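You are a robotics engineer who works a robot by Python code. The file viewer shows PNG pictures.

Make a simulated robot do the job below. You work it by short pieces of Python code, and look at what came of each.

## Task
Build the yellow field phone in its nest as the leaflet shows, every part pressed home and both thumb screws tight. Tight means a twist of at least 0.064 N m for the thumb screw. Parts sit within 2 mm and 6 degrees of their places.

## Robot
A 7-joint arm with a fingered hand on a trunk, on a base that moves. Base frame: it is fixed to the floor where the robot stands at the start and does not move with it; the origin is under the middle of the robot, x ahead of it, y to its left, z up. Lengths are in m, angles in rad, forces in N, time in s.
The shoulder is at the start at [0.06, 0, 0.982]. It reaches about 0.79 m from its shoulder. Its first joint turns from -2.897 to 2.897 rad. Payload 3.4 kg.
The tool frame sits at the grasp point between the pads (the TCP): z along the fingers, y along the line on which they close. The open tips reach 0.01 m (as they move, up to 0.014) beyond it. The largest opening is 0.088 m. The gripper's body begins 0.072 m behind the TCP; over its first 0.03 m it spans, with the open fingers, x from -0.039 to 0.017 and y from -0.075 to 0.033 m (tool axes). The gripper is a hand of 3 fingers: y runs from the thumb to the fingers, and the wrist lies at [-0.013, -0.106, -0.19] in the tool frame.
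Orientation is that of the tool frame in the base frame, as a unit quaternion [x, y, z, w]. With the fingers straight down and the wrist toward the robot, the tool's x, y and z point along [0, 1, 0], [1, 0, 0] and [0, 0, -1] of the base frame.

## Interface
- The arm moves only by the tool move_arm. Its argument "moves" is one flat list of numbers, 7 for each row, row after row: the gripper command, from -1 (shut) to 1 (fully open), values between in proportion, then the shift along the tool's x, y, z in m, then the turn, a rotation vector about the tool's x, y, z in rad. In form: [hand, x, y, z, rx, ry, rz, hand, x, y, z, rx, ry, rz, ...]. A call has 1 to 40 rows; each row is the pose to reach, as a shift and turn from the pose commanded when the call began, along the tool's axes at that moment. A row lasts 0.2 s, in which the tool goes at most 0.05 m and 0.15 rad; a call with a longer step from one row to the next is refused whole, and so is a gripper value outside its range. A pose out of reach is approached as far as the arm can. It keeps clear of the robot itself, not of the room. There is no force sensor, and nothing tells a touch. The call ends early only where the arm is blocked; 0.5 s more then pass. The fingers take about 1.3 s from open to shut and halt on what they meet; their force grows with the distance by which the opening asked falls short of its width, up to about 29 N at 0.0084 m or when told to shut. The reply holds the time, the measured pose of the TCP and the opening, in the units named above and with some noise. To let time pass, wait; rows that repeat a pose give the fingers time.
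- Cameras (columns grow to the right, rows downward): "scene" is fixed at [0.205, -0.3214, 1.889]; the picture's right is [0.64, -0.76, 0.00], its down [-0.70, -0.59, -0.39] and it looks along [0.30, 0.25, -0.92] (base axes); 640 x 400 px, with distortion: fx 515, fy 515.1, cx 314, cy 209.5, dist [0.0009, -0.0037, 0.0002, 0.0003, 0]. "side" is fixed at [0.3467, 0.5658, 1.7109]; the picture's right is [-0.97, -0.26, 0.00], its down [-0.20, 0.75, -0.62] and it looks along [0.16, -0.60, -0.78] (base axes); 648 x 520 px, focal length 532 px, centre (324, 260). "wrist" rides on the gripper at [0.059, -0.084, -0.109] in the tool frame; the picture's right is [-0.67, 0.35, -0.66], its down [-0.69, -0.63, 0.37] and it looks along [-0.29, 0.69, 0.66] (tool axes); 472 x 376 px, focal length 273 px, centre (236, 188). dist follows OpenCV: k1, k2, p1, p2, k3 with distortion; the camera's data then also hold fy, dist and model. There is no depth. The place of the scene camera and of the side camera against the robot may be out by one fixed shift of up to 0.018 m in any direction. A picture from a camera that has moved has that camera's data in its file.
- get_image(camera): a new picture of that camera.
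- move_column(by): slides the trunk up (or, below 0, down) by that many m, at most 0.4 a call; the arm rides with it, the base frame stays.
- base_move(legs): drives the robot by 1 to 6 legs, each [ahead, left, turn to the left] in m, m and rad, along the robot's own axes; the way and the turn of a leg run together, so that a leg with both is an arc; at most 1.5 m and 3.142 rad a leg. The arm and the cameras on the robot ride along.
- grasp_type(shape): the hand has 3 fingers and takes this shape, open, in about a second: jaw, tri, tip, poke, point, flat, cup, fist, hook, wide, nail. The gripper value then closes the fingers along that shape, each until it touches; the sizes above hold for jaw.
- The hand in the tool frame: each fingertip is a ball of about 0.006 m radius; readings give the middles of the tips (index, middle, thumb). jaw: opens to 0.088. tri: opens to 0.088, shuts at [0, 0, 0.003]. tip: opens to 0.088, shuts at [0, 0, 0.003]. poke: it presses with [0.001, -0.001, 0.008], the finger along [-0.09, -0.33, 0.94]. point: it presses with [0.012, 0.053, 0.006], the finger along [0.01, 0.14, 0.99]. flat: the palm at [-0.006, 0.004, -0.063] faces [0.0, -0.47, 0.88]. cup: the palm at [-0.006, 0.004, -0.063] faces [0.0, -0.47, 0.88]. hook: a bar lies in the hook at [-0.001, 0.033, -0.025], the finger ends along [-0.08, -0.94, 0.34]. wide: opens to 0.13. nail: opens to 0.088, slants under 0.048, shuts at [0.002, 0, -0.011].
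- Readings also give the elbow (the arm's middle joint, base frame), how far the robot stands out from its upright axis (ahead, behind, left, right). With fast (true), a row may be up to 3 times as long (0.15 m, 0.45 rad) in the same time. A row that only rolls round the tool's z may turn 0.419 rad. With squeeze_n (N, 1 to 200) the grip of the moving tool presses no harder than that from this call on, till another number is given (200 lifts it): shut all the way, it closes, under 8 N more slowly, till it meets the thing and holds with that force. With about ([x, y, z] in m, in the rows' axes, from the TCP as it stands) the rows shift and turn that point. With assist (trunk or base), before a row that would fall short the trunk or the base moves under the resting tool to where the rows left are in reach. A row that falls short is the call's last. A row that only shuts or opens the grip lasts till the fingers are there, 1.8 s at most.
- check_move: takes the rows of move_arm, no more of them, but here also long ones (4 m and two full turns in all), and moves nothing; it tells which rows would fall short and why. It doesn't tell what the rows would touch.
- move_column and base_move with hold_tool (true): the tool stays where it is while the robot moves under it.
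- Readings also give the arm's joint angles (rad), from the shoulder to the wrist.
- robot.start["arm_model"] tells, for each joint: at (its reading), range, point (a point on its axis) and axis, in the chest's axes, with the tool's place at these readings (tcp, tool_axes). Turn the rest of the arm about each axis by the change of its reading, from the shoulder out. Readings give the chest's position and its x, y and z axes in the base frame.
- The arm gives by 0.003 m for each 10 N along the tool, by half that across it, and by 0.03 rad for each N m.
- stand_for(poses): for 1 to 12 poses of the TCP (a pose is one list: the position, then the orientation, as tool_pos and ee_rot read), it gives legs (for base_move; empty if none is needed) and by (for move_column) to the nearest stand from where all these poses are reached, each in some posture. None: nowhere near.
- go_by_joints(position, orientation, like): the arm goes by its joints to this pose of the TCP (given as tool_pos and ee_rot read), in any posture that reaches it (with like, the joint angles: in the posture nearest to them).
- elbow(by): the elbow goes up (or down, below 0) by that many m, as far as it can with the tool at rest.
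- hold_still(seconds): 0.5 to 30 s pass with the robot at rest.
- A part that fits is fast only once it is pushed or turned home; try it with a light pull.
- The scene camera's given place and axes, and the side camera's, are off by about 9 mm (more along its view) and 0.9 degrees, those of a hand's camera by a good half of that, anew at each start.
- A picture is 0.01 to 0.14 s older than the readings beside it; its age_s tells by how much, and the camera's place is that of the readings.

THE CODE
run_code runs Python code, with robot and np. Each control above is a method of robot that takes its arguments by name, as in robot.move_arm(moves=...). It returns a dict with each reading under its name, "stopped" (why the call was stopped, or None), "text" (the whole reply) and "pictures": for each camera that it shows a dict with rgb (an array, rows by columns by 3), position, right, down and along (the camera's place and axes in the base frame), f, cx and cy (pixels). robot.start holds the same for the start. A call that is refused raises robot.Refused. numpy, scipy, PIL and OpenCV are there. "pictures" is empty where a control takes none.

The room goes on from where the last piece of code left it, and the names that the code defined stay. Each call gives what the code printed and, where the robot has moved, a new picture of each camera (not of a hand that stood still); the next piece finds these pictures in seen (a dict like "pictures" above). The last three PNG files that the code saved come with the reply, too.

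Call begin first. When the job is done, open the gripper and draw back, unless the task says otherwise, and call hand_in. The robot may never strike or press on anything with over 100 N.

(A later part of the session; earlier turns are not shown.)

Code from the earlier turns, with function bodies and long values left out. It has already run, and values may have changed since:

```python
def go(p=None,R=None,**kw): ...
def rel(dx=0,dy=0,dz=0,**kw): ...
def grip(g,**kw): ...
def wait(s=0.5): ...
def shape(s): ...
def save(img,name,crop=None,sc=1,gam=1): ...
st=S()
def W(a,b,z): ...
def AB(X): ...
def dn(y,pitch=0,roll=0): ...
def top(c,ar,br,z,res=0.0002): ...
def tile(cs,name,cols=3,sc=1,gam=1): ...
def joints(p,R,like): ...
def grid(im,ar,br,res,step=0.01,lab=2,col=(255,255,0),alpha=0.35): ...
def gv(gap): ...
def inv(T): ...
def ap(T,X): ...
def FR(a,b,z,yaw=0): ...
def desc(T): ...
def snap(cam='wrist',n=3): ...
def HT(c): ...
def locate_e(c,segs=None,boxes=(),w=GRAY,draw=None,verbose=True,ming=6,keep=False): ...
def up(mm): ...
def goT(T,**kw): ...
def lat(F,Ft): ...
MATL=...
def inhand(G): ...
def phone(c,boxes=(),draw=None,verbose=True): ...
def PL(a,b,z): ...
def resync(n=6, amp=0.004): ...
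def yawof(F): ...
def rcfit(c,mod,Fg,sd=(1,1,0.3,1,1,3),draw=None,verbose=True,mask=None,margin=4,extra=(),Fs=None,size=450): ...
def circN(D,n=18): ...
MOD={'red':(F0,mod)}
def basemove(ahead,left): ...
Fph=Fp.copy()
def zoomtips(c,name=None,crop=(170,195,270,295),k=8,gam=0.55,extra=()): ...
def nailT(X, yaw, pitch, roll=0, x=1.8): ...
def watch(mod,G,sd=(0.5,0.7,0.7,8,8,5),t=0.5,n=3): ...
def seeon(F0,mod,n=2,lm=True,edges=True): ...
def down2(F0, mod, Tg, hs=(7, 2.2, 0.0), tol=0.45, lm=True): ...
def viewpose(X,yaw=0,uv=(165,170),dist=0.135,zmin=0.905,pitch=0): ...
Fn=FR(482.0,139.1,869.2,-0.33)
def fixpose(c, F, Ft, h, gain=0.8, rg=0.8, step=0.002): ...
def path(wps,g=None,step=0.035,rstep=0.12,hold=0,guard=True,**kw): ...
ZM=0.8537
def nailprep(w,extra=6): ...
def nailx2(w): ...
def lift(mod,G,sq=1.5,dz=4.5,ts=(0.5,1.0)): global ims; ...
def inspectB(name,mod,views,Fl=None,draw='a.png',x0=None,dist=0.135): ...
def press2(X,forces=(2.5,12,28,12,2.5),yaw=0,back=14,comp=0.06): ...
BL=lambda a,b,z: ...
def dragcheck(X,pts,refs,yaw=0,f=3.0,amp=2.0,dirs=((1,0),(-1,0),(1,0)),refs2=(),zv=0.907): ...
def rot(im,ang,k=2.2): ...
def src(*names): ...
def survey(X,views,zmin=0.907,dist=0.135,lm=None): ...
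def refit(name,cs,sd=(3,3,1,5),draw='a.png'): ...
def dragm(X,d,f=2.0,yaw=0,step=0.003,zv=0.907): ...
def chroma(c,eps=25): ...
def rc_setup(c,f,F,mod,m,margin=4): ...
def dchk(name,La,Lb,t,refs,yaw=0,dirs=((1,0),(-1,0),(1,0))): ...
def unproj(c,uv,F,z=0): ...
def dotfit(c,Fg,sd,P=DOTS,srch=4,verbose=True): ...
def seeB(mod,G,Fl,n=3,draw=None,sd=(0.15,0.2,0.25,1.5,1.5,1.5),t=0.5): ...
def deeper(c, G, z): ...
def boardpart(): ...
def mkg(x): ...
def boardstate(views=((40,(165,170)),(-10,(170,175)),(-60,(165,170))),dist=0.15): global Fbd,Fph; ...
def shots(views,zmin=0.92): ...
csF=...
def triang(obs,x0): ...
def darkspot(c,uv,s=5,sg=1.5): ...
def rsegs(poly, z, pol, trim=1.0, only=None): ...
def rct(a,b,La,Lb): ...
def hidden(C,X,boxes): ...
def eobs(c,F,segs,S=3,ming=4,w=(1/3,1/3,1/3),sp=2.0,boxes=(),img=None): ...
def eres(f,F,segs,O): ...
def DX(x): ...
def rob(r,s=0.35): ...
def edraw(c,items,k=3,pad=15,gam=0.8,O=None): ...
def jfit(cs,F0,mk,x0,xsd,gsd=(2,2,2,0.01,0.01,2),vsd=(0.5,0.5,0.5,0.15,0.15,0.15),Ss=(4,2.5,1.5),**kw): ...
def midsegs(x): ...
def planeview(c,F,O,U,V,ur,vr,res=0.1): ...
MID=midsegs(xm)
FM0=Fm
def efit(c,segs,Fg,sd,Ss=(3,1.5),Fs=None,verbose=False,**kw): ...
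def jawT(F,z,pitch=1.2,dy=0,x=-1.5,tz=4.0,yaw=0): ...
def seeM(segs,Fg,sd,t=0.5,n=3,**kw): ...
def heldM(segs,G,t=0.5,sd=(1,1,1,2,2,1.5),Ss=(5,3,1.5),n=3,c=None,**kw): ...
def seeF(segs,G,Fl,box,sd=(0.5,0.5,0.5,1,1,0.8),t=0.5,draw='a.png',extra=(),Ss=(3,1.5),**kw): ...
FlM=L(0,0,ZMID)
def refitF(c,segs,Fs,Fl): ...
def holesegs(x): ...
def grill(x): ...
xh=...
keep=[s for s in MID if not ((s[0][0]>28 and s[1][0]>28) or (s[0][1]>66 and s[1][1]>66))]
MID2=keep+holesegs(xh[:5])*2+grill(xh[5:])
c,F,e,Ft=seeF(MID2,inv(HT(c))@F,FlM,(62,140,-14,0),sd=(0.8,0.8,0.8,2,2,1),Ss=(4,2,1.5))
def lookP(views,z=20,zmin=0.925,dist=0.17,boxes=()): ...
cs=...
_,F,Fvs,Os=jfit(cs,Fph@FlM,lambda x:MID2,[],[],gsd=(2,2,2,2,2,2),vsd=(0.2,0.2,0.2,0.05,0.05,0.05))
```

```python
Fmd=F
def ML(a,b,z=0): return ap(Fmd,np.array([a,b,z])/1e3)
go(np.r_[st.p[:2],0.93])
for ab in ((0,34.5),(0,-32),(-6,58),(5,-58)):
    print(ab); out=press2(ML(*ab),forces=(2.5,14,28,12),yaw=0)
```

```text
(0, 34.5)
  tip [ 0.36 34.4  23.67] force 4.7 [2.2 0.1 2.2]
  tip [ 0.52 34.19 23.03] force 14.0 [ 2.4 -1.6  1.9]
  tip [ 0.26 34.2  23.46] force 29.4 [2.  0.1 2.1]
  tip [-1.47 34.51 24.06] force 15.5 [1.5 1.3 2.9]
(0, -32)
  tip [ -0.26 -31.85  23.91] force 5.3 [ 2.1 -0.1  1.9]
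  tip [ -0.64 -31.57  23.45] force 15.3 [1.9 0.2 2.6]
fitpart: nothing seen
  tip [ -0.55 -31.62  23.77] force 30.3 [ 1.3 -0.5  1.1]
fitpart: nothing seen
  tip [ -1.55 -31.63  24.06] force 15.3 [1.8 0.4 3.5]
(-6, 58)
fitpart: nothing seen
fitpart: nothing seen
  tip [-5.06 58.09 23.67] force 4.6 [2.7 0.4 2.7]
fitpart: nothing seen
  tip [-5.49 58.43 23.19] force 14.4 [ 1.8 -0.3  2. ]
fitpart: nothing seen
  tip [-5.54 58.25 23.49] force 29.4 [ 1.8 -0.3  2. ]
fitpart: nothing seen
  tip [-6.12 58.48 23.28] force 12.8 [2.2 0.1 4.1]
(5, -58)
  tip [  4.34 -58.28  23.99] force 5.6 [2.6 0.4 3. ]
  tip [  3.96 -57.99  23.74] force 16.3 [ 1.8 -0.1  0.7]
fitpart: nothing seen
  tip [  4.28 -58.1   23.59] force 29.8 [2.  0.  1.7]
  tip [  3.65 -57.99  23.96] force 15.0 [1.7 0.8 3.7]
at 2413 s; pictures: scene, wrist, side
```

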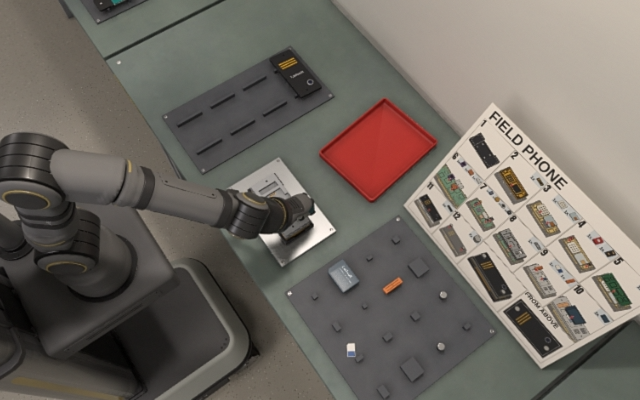

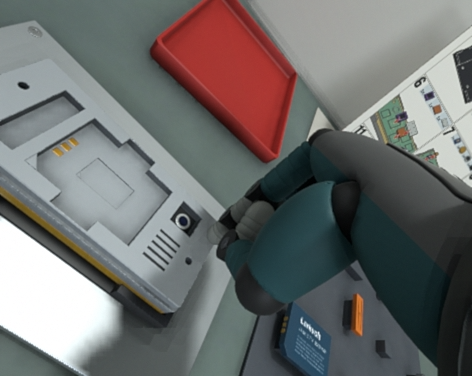

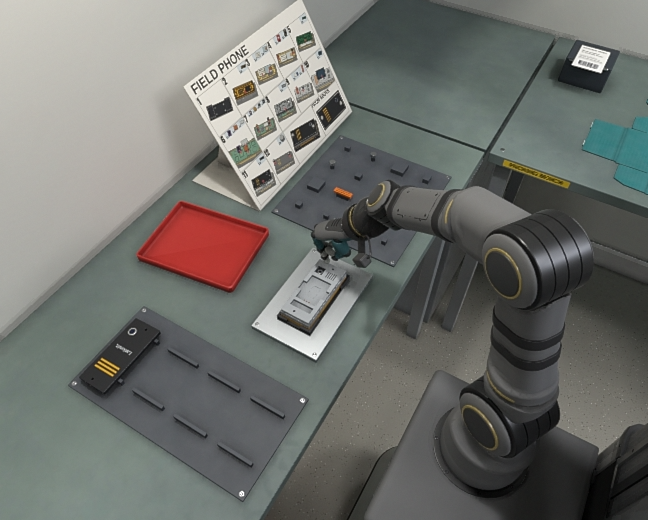

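```python
def frame(c,boxes=(),sd=(0.6,0.6,0.15,0.15,0.15,0.4),segs=None):
    locate_e(c,boxes=list(boxes)+[(Fph,62,140,0,st.ph_h)],verbose=False)
    c['Fmd']=efit(c,MID2 if segs is None else segs,Fmd,sd,boxes=list(boxes)); return c['Fmd']
go(np.r_[st.p[:2],0.93]); go(W(0.482,0.139,0.93),dn(0)); shape('jaw'); grip(gv(0.072),squeeze_n=200)
Tg=jawT(Fmd,-8.5); goT(up(20)@Tg,step=0.015); wait(0.5); c=snap(n=3); F=frame(c); print(lat(F,Fmd).round(2),st.fq)
Gw=inv(Tg)@Fmd
for h in (8,0):
    d=(F@inv(Gw))[:3,3]-HT(c)[:3,3]+[0,0,h/1e3]; go(c['cp']+d,step=0.005); wait(0.5); c=snap(n=3); F=frame(c); print(lat(F,Fmd).round(2),st.fq,(ap(inv(F),ap(HT(c),c['tips']))*1e3).round(1).tolist())
c0=c
grip(-1,squeeze_n=8); wait(0.5); c1=snap(n=3); print(lat(frame(c1),Fmd).round(2),st.last['finger_gap'])
rel(dz=0.003,step=0.0015); wait(0.5); c2=snap(n=3); print(lat(frame(c2,sd=(1,1,3,1,1,1)),Fmd).round(2),st.last['finger_gap'],(AB(c2['P']-c1['P'])*1e3).round(2))
tile([planeview(c_,Fph,(-31,0,0),(0,-1,0),(0,0,1),(-75,0),(-10,26),res=0.12) for c_ in (c0,c1,c2)],'b.png',cols=1)
```

```text
[-0.01  0.19  0.06  0.17  0.07  0.29] (234, 0.19580260756390466)
[-0.07  0.16  0.05  0.17  0.05  0.28] (236, 0.15840379763397172) [[42.6, 6.3, 1.7], [42.0, -8.3, 1.4], [-42.8, 1.7, -1.2]]
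[-0.1   0.2   0.07  0.14  0.    0.27] (243, 0.16569633813648776) [[41.9, 6.9, -6.4], [41.3, -7.7, -6.7], [-43.5, 2.3, -9.3]]
[-0.55  0.18  0.08  0.1   0.    0.47] 0.0584
[-1.11  0.65  2.9   1.2   0.11  0.66] 0.0584 [0.02 0.4  2.89]
at 2426 s; pictures: scene, wrist, side, b.png
```

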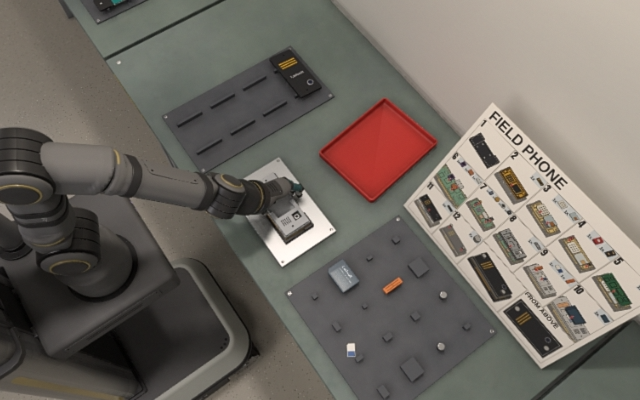

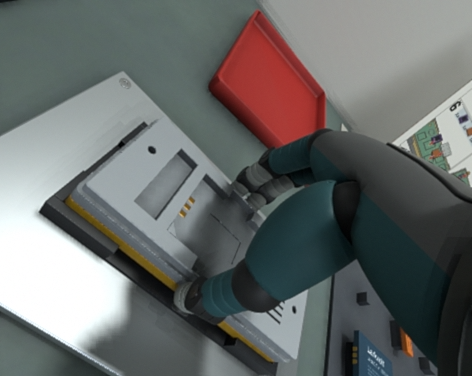

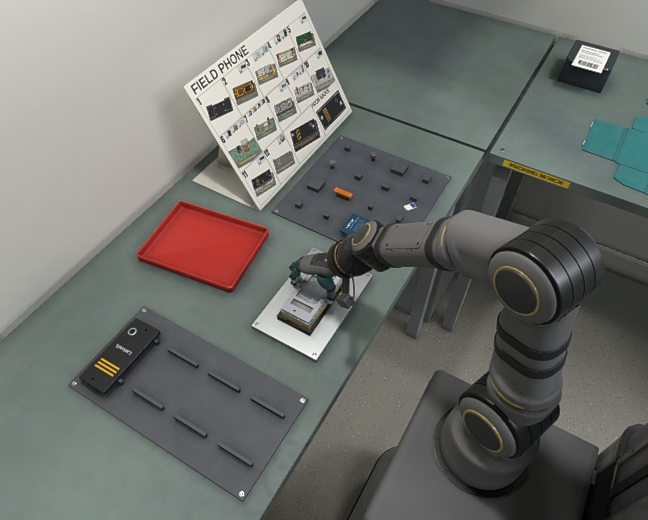

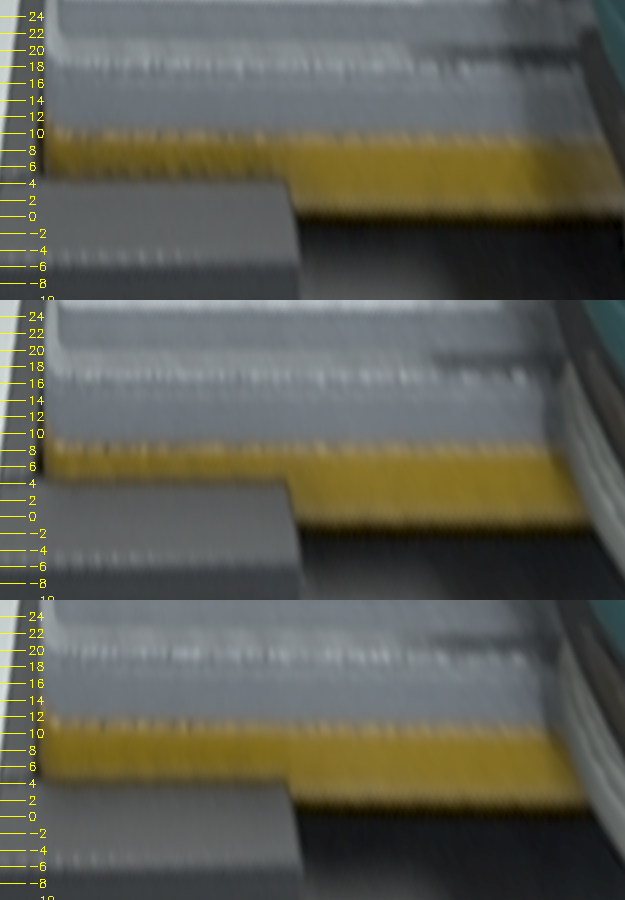

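```python
go(st.p+W(0.0006,-0.0003,-0.0035),step=0.0015); wait(0.5); c=snap(n=3); print(lat(frame(c,sd=(1,1,2,1,1,1)),Fmd).round(2))
grip(gv(0.074),squeeze_n=200); wait(0.5); rel(dz=0.012,step=0.003); rel(dz=0.025,step=0.01)
shape('poke'); grip(-1,squeeze_n=200)
def lookP(views,z=20,zmin=0.925,dist=0.17,boxes=()):
    cs=[]
    for ab,y,uv in views:
        try:
            p=viewpose(PL(ab[0],ab[1],z),y,uv,dist,zmin=zmin); path([(np.r_[st.p[:2],max(st.p[2],zmin)],st.R),(p,dn(y))]); wait(0.5); c=snap(n=3); locate_e(c,boxes=list(boxes)+[(Fph,62,140,0,st.ph_h)],verbose=False); cs.append(c)
        except RuntimeError as e_: print('skip',y,str(e_)[:100])
    return cs
cs=lookP([((0,0),-85,(150,160)),((0,0),-40,(170,130)),((0,0),10,(150,160)),((0,0),60,(150,170))],dist=0.16)
_,F,Fvs,Os=jfit(cs,Fmd,lambda x:MID2,[],[],gsd=(2,2,2,2,2,2),vsd=(0.2,0.2,0.2,0.05,0.05,0.05)); print(lat(F,Fn).round(2))
Fmd=FR(*(AB(F[:3,3])*1e3),yawof(F)); print(desc(Fmd))
for c,F_ in zip(cs,Fvs): T=Fmd@inv(F_)@HT(c); c['P'],c['Rt']=T[:3,3],T[:3,:3]
csB=cs
tile([planeview(c,Fmd,(0,0,-6),(0,-1,0),(1,0,0),(-55,35),(-32,32),res=0.14) for c in cs],'b.png',cols=2)
```

```text
[-0.83  0.32  0.48  0.41  0.39  0.66]
x [] n 1386 mad 0.16 views [[0.5, 0.1, 0.3], [-0.0, -0.0, 0.2], [-0.3, -0.1, -0.1], [-0.2, 0.1, -0.4]]
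abz [481.58 139.24 892.29] yaw -0.41 tilt(about b,a) 0.39 0.17
[-0.42  0.13 23.09  0.17  0.39 -0.08]
abz [481.58 139.24 892.29] yaw -0.41 tilt(about b,a) 0.00 0.00
at 2446 s; pictures: scene, wrist, side, b.png
```

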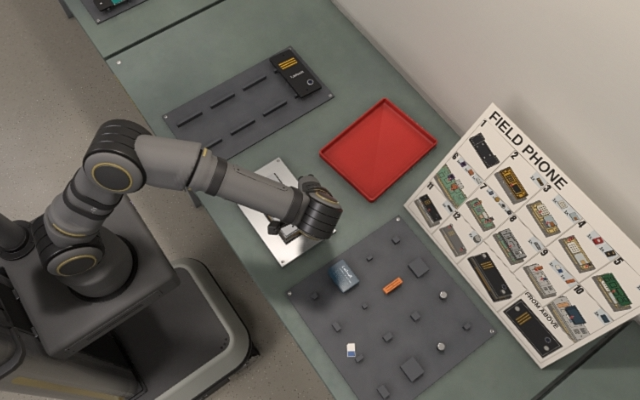

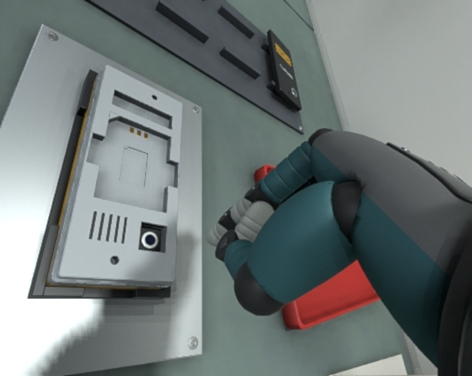

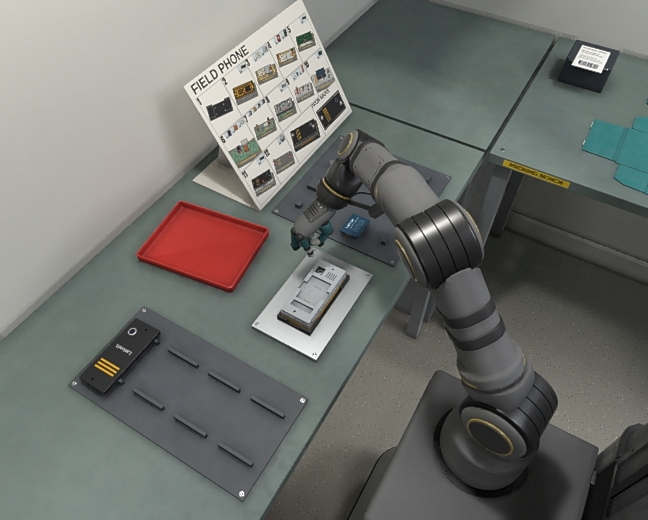

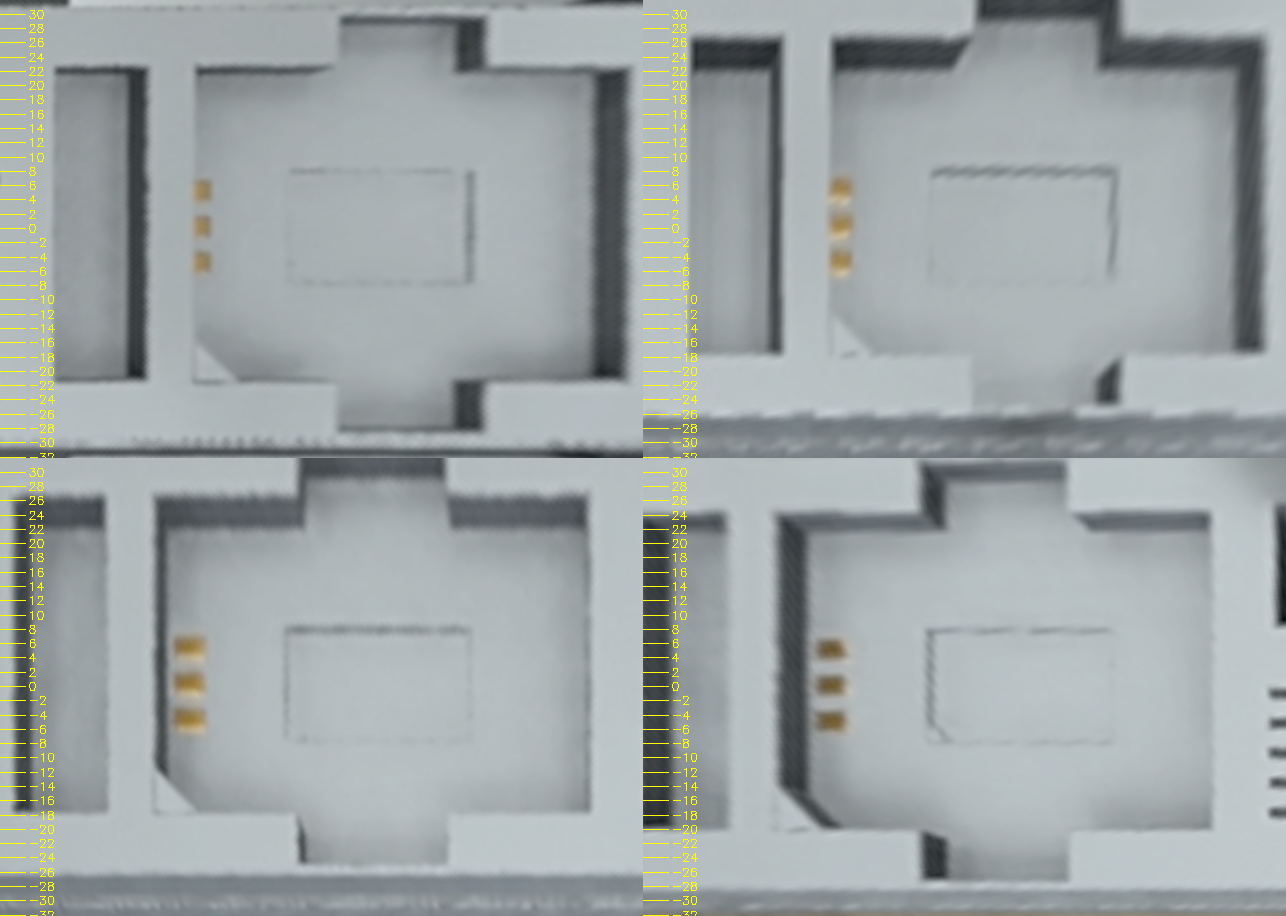

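```python
go(np.r_[st.p[:2],0.96]); go(W(0.49,0.23,0.96),dn(0))
basemove(-0.035,-0.305)
joints(W(0.48,-0.12,0.95),dn(-20),[0.0,0.25,0,1.8,0.0,0.6,0.0]); resync(); print(np.round(st.last['joint angles'],2))
shape('nail'); nailprep(15)
F0,mod=MOD['sim']
cs=survey(F0[:3,3],[(30,(165,170)),(-100,(165,170)),(-45,(165,170))])
F0=refit('sim',cs,sd=(3,3,0.5,5),draw=None); MOD['sim']=(F0,mod)
ar,br=(0.39,0.47),(-0.23,-0.15)
tile([grid(top(c,ar,br,z,0.0002),ar,br,0.0002) for z in (0.855,0.866) for c in cs],'b.png',cols=3); print(np.round(st.last['joint angles'],2))
```

```text
base None [ 0.015  -0.0566  1.0153]
 t 2451.5 p [ 0.4272 -0.1932  0.9612] ypr [-16.99  -0.07  -0.09] err mm [ 3.6 -1.6  0.7] rot mrad [ 1. -2. 33.] gap 0.0001 stop None
 t 2453.1 p [ 0.4316 -0.2401  0.9495] ypr [-35.13   0.05   0.1 ] err mm [-0.1  1.6 -0.5] rot mrad [-1.  2. -1.] gap 0.0001 stop None
[0.089, -0.044, -0.038, 2.176, -0.354, 0.394, 0.508] [ 0.0975 -0.06    1.2806]
resync [-0.65  0.19  0.26] [ 0.8 -1.9 -0.9]
[ 0.09 -0.04 -0.04  2.17 -0.35  0.4   0.51]
  hand abz [ 413.09 -246.71  907.35] vs cmd [ 0.87 -0.01 -1.04] vs read [-0.2 -0.5  0.1] rot [-0.02  0.13 -0.08] antenna battery sim
  hand abz [ 391.24 -134.26  908.16] vs cmd [ 0.58 -0.02 -0.22] vs read [ 0.1  0.3 -0.3] rot [0.12 0.13 0.  ] sim
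  hand abz [ 366.16 -186.81  908.64] vs cmd [ 1.66 -0.43  0.25] vs read [-0.8 -0.4 -0.1] rot [-0.01 -0.    0.07] sim
[ 0.04 -0.    0.04 -0.02] rms 2.2 3
abz [ 427.69 -185.47  855.26] yaw -34.19 tilt(about b,a) 0.00 0.00
[ 0.78 -0.32  0.45  2.56 -0.47  0.32  0.88]
at 2474 s; pictures: scene, wrist, side, b.png
```

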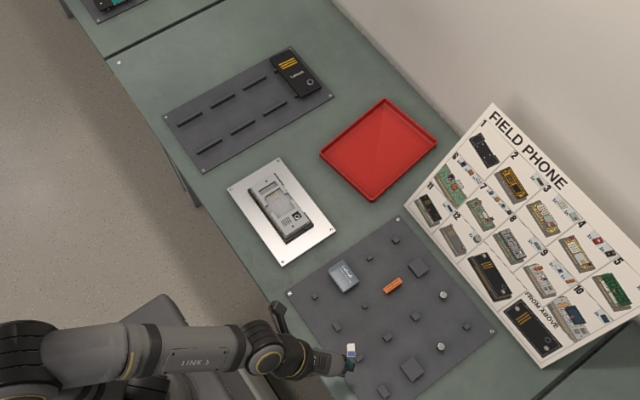

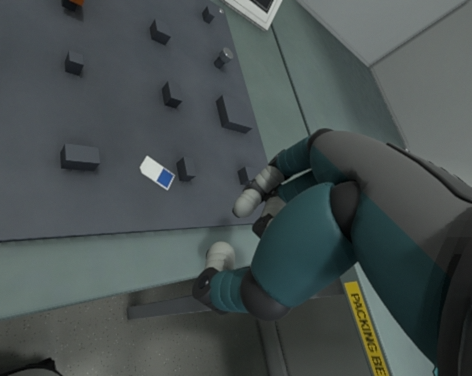

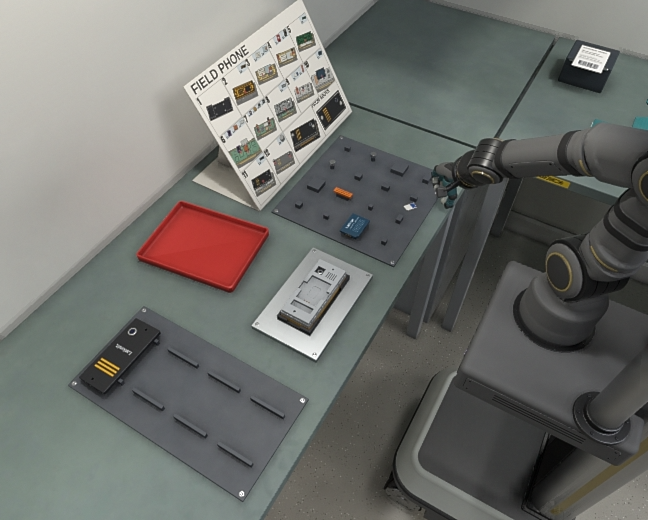

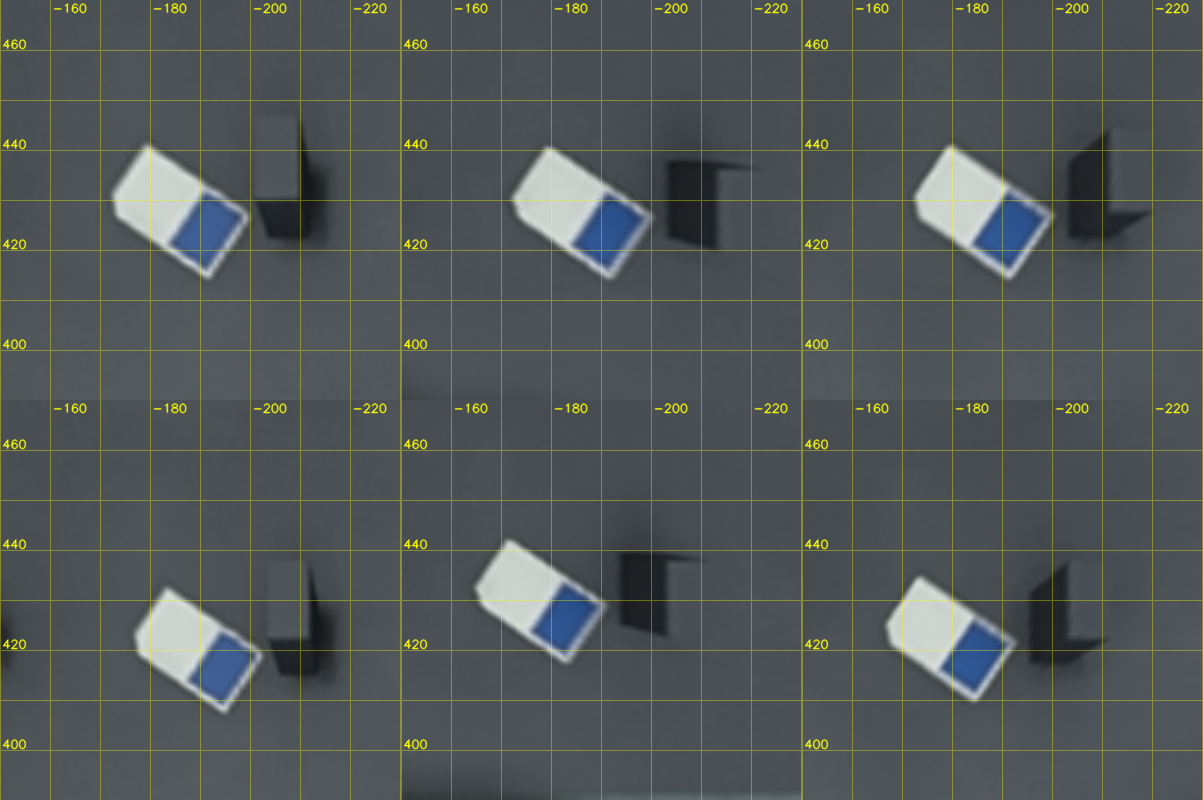

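```python
mod['t']=1.0
w=15; yaw=yawof(F0)
Tg=nailT(np.r_[F0[:2,3],ZM],yaw,2.5,x=nailx2(w)-0.5)
go(np.r_[Tg[:2,3],0.90],Tg[:3,:3])
c,G,F=down2(F0,mod,Tg,hs=(18,7,2.0,0),lm=False)
zoomtips(c,'a.png',crop=(170,165,290,305),k=6,extra=[(F,mod)])
```

```text
cmdz 868.2 z-cmd -0.6 read-cmd -0.9 in hand xyz [ 2.32 -2.19 12.22] tilt about y 0.2 about x 2.4 [[2.8, 16.6, -11.4], [1.8, -17.0, -11.5]] [1096.     1.9]
  cmdz 857.2 z-cmd -0.0 read-cmd 0.2 in hand xyz [ 1.99 -1.08  1.81] tilt about y 0.1 about x 2.4 [[2.8, 16.6, -11.4], [1.8, -17.0, -11.5]] [1124.    3.]
  cmdz 852.2 z-cmd -0.1 read-cmd 0.0 in hand xyz [ 1.83 -0.48 -3.23] tilt about y 0.1 about x 2.4 [[2.8, 16.6, -11.4], [1.8, -17.0, -11.5]] [1245.    3.]
  cmdz 850.2 z-cmd -0.1 read-cmd -0.0 in hand xyz [ 2.17 -0.39 -5.27] tilt about y 0.1 about x 2.4 [[2.8, 16.6, -11.4], [1.9, -17.5, -11.6]] [1340.    3.]
  err tool xy [-0.23 -0.05]
at 2482 s; pictures: scene, wrist, side, a.png
```

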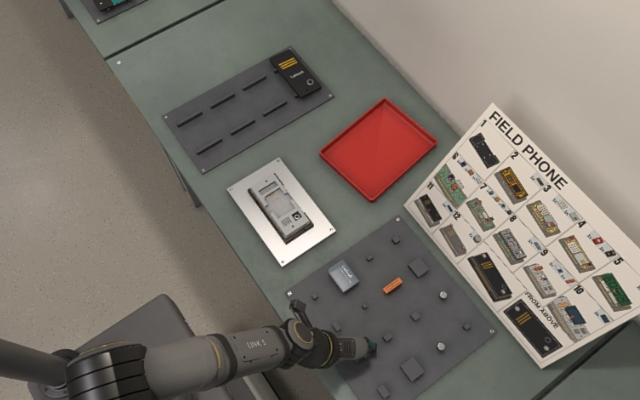

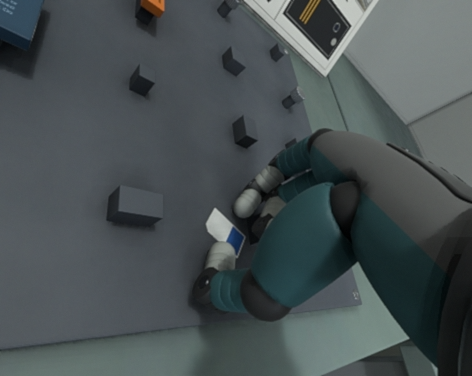

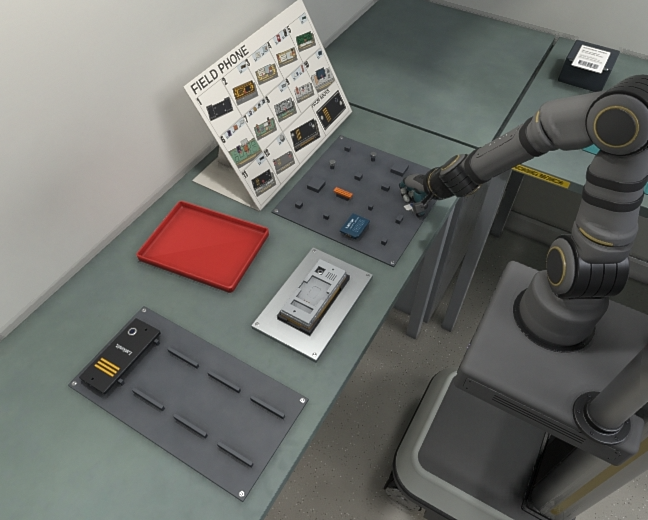

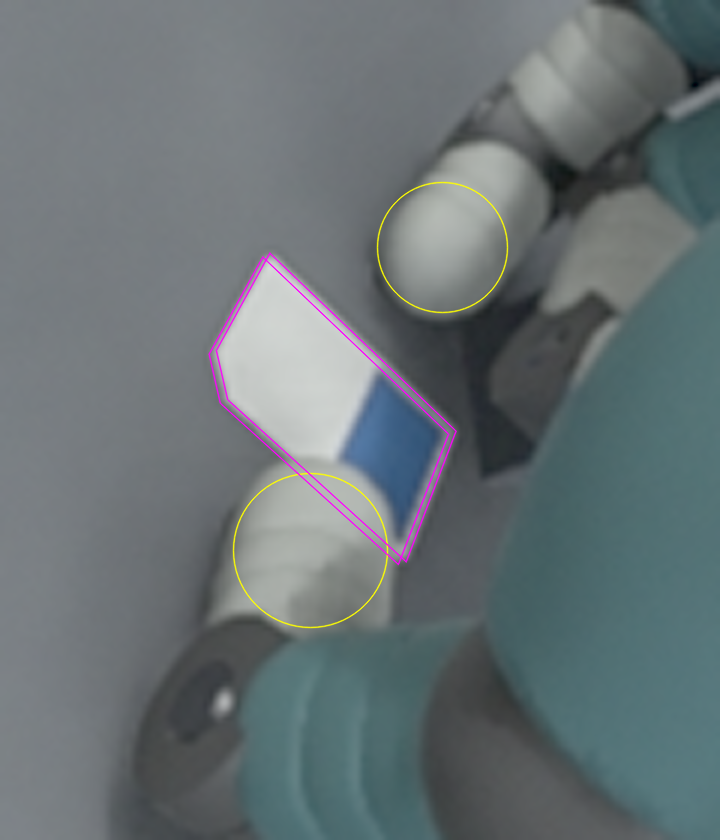

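```python
MATL.remove('sim')
rel(dz=-0.0007,step=0.002); c,G,F=seeon(F0,mod,lm=False)
c,G=lift(mod,G,sq=2.0,dz=5,ts=(0.5,1.0))
```

```text
cmdz 849.5 z-cmd 0.3 read-cmd 0.9 in hand xyz [ 2.19 -0.64 -5.52] tilt about y 0.1 about x 2.4 [[2.8, 16.6, -11.4], [1.9, -17.5, -11.6]] [1347.    3.]
  t 2484.6 in hand xyz [ 2.05 -1.26 -5.25] tilt about y 0.3 about x 6.0 gap 0.0106 [[3.1, 9.1, -10.8], [1.0, -12.4, -11.5]] [938.    2.7]
  t 2486.0 in hand xyz [ 2.48 -2.3  -4.41] tilt about y -9.7 about x 5.3 gap 0.0001 [[3.3, 3.9, -10.5], [2.7, -5.9, -10.7]] [605.    3.1]
  t 2487.0 in hand xyz [ 2.61 -2.75 -4.06] tilt about y -4.6 about x 5.5 gap 0.0001 [[2.2, 2.4, -9.8], [2.2, -5.9, -12.1]] [678.    3.4]
at 2487 s; pictures: scene, wrist, side, c.png
```

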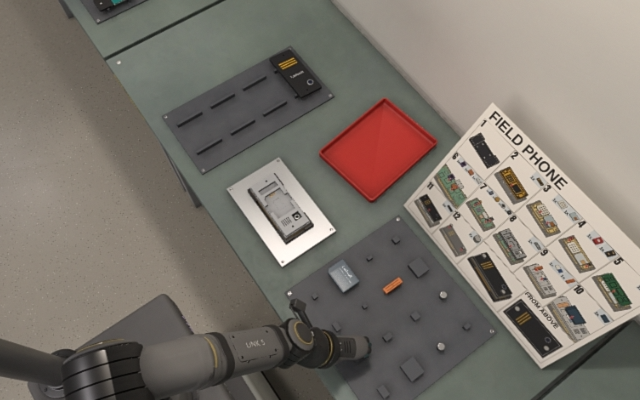

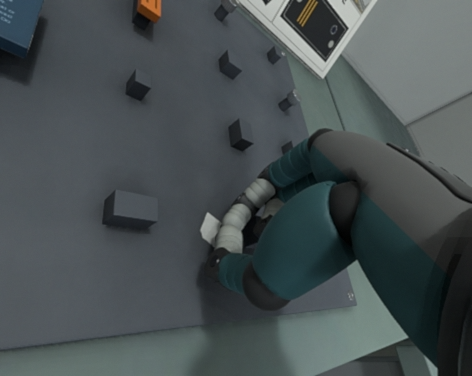

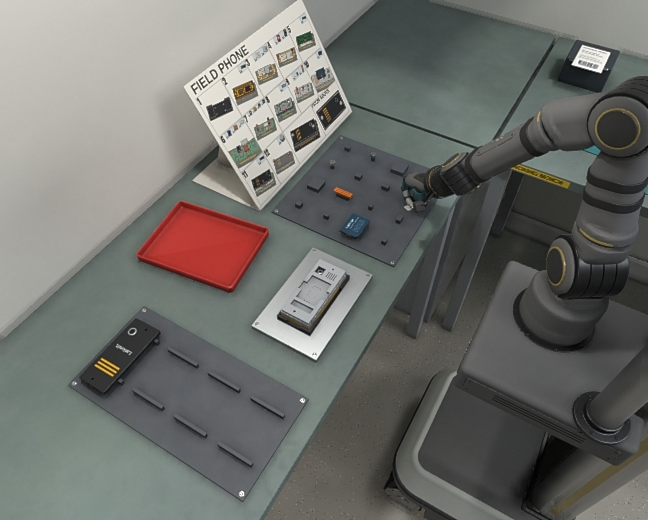

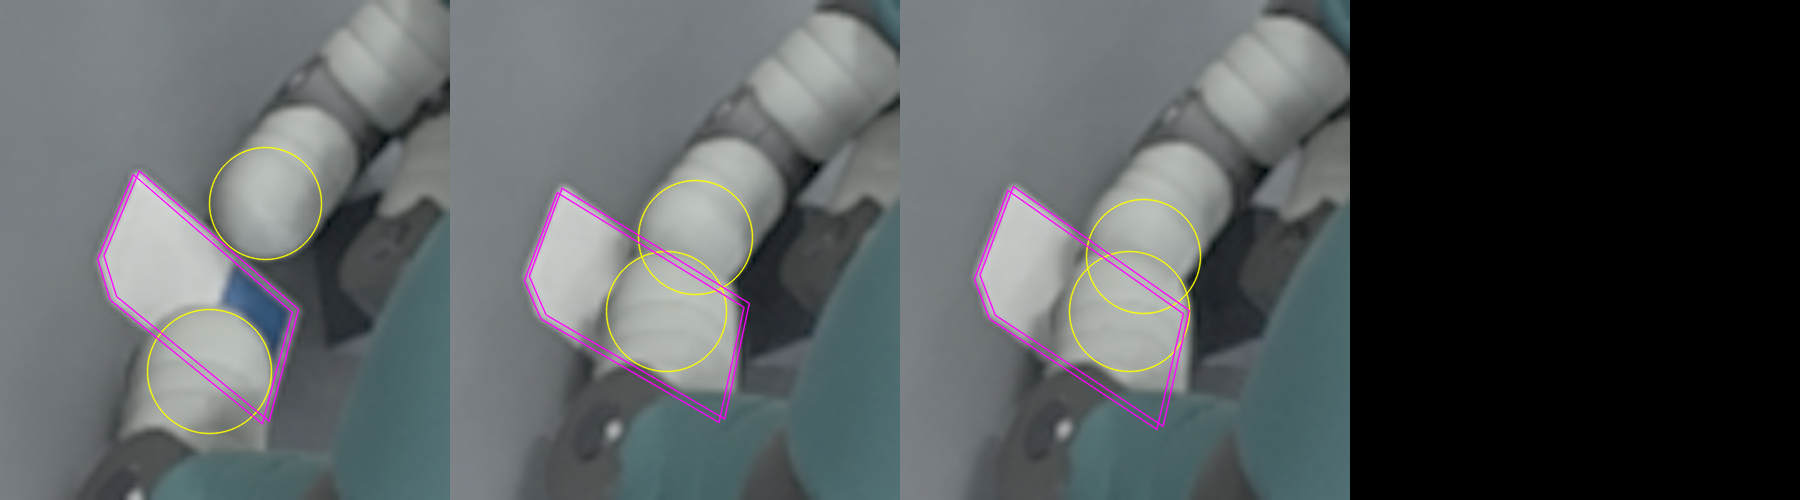

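```python
rel(dz=0.012,step=0.004); nailprep(15,extra=7)
wait(0.5); c=snap(n=3); F0=rcfit(c,mod,F0,sd=(2,2,0.1,0.04,0.04,10),verbose=True); F0=rcfit(c,mod,F0,sd=(2,2,0.1,0.04,0.04,10),verbose=True)
F0=FR(*(AB(F0[:3,3])[:2]*1e3),855.26,yawof(F0)); MOD['sim']=(F0,mod)
zoomtips(c,'a.png',crop=(160,165,290,305),k=6,extra=[(F0,mod)])
```

```text
rc abz [ 427.49 -184.17  855.3 ] yaw -27.95 tilt(about b,a) -0.00 -0.00 px 1057 rms 2.0
  rc abz [ 427.47 -184.13  855.34] yaw -27.95 tilt(about b,a) -0.01 -0.00 px 1057 rms 2.0
at 2490 s; pictures: scene, wrist, side, a.png
```

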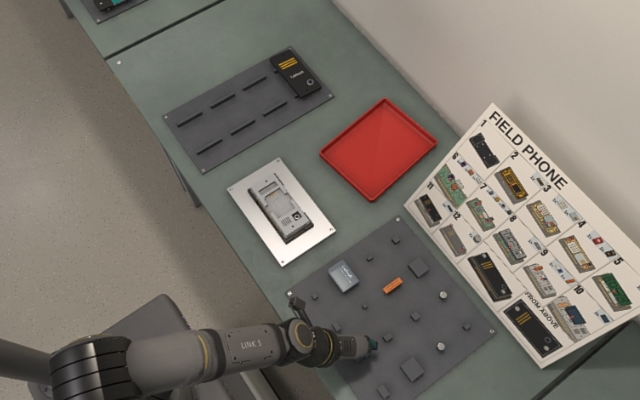

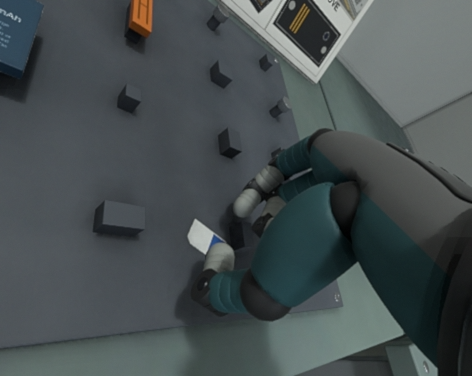

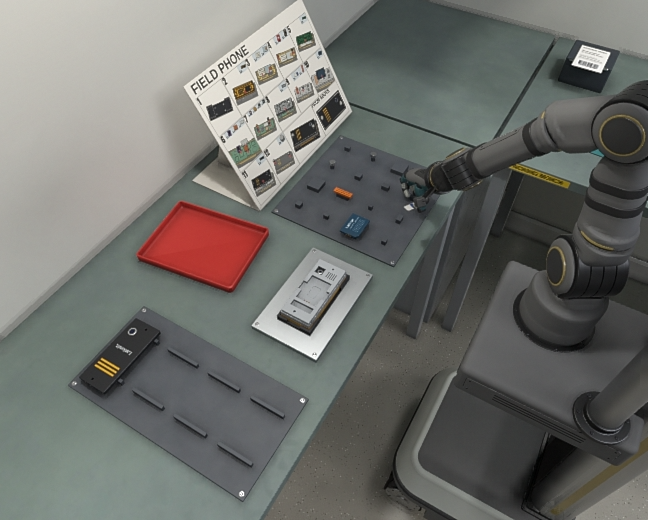

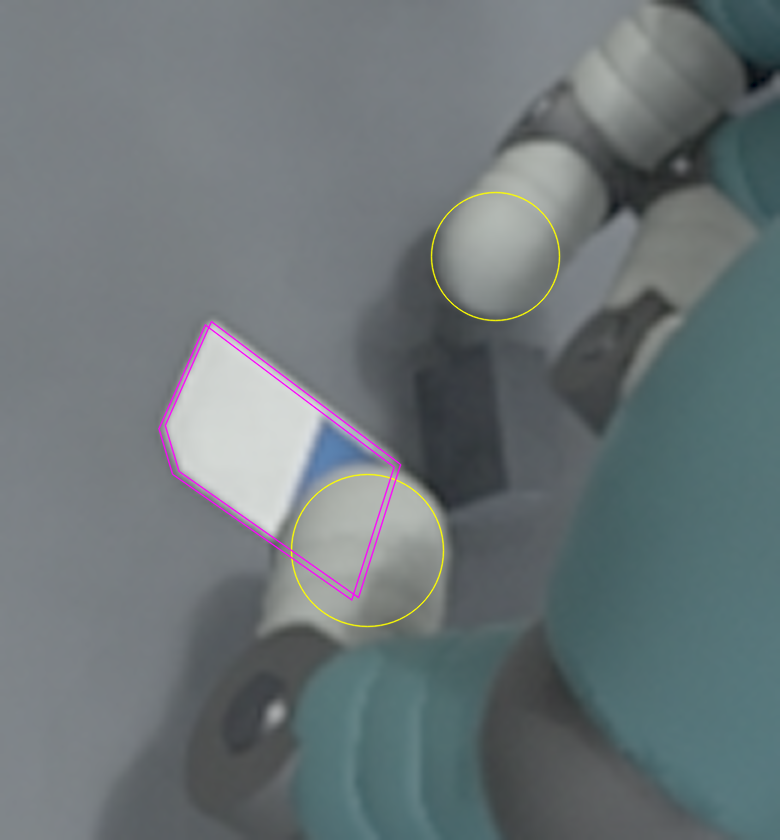

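```python
yaw=yawof(F0)-5
Tg=nailT(np.r_[F0[:2,3],ZM],yaw,2.5,x=nailx2(w))
c,G,F=down2(F0,mod,Tg,hs=(7,2.0,0,-1.2,-2.0),lm=False)
grip(-1,squeeze_n=5); ims=[]; c,G=watch(mod,G,sd=(0.5,1,0.6,5,8,6)); tile(ims,'c.png',cols=1)
```

```text
cmdz 857.2 z-cmd 0.0 read-cmd 0.3 in hand xyz [ 1.94 -1.23  1.83] tilt about y 0.2 about x 2.5 [[2.0, 17.0, -9.5], [1.7, -17.2, -10.8]] [1155.    3.]
  cmdz 852.2 z-cmd -0.0 read-cmd 0.2 in hand xyz [ 1.98 -1.25 -3.2 ] tilt about y 0.2 about x 2.5 [[2.0, 17.0, -9.5], [1.7, -17.2, -10.8]] [1274.    3.]
  cmdz 852.2 z-cmd -0.0 read-cmd 0.1 in hand xyz [ 2.99 -0.7  -3.22] tilt about y 0.2 about x 2.5 [[2.0, 17.0, -9.5], [1.7, -17.2, -10.8]] [1336.     3.1]
  cmdz 850.2 z-cmd -0.4 read-cmd -0.6 in hand xyz [ 2.15 -1.29 -5.57] tilt about y 0.1 about x 2.5 [[2.0, 17.0, -9.5], [2.4, -18.2, -11.6]] [1370.     3.1]
  cmdz 849.0 z-cmd 0.8 read-cmd 1.7 in hand xyz [ 2.38  0.33 -5.57] tilt about y 0.1 about x 2.5 [[2.0, 17.0, -9.5], [1.5, -16.4, -11.8]] [1347.     2.9]
  cmdz 848.2 z-cmd 1.2 read-cmd 2.6 in hand xyz [ 2.67 -0.56 -5.98] tilt about y 0.1 about x 2.4 [[2.1, 16.6, -11.4], [1.4, -18.4, -11.7]] [1473.     3.1]
  err tool xy [-0.23  0.15]
  t 2498.6 in hand xyz [ 2.96 -0.7  -6.58] tilt about y -0.0 about x 3.4 gap 0.0101 [[3.0, 6.9, -12.1], [1.7, -11.5, -12.2]] [892.   2.]
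at 2499 s; pictures: scene, wrist, side, c.png
```

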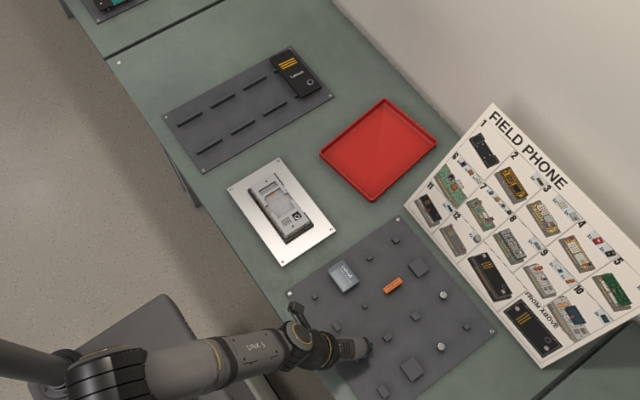

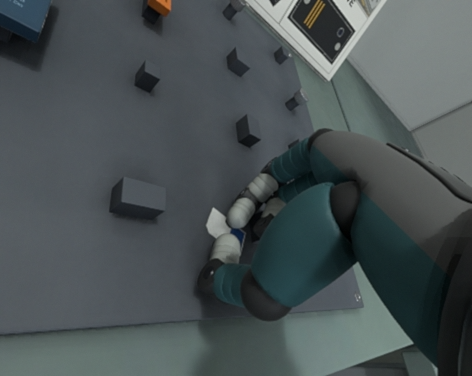

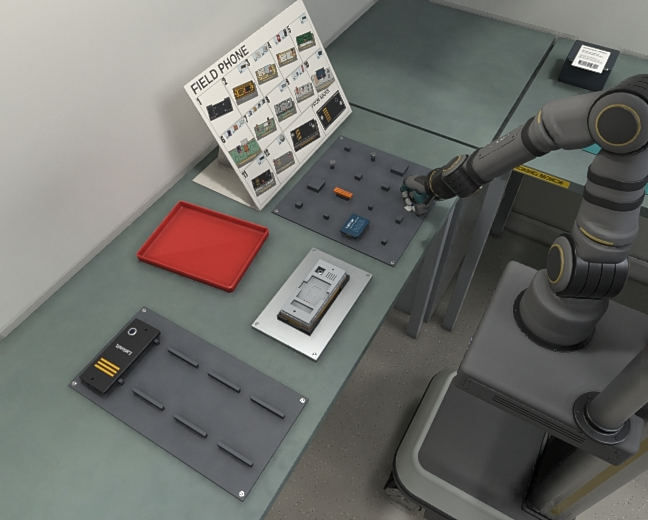

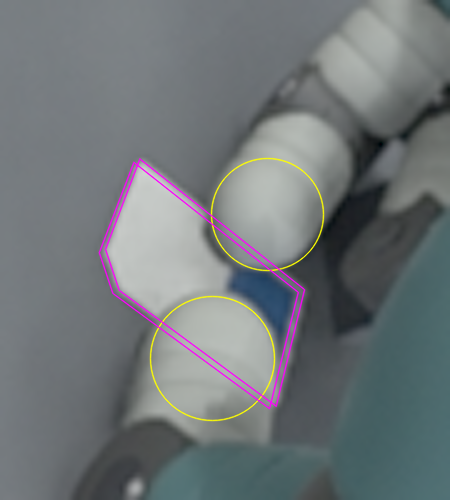

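```python
rel(dz=0.007,step=0.007); c,G=watch(mod,G,sd=(0.5,1,1,8,8,6)); tile(ims,'c.png',cols=2)
```

```text
t 2500.0 in hand xyz [ 3.93 -1.27 -4.54] tilt about y -4.8 about x 6.3 gap 0.0002 [[4.1, 2.1, -11.7], [2.0, -5.6, -11.5]] [713.    3.3]
at 2500 s; pictures: scene, wrist, side, c.png
```

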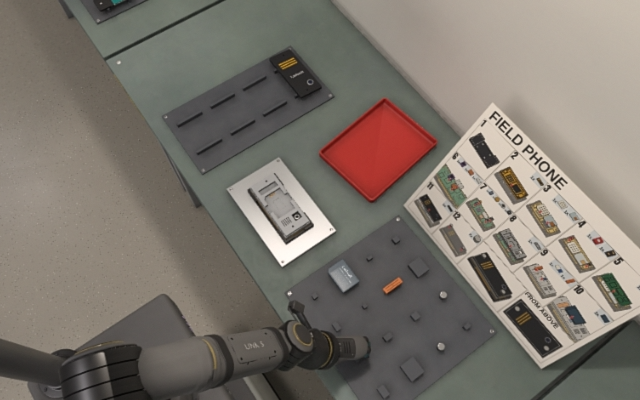

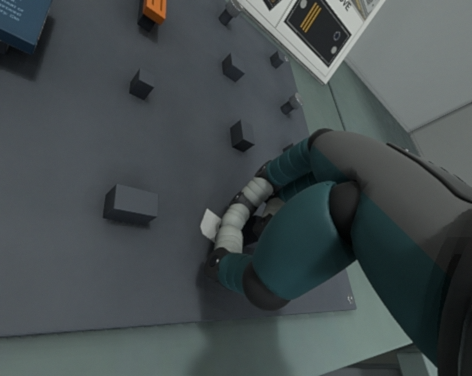

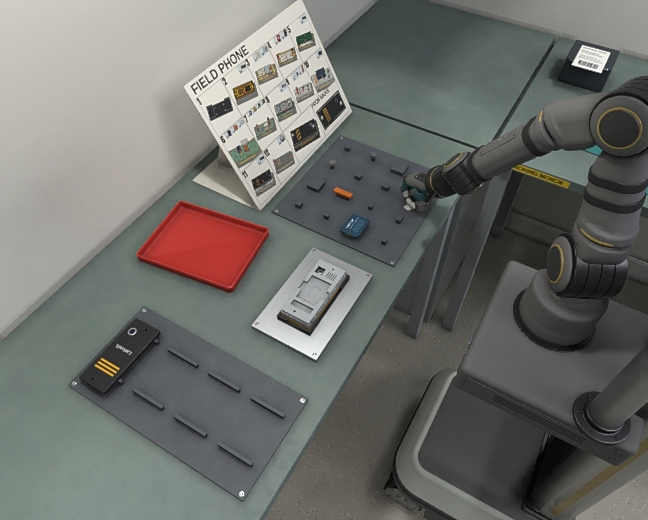

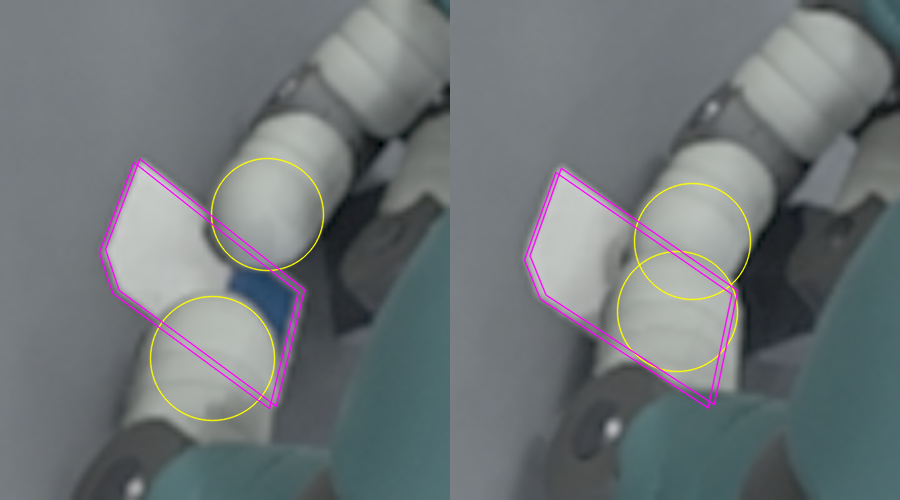

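```python
rel(dz=0.012,step=0.004); nailprep(15,extra=6)
wait(0.5); c=snap(n=3)
for k in range(2): F0=rcfit(c,mod,F0,sd=(2,2,0.1,0.04,0.04,10),verbose=True)
F0=FR(*(AB(F0[:3,3])[:2]*1e3),855.26,yawof(F0)); MOD['sim']=(F0,mod)
ar,br=(0.36,0.45),(-0.22,-0.09)
tile([grid(top(c_,ar,br,0.854,0.0002),ar,br,0.0002,alpha=0.25) for c_ in cs+[c]],'b.png',cols=2)
```

```text
rc abz [ 427.81 -184.84  855.35] yaw -25.08 tilt(about b,a) -0.00 -0.00 px 1211 rms 2.4
  rc abz [ 427.76 -184.79  855.42] yaw -25.18 tilt(about b,a) -0.01 -0.01 px 1150 rms 2.4
at 2503 s; pictures: scene, wrist, side, b.png
```

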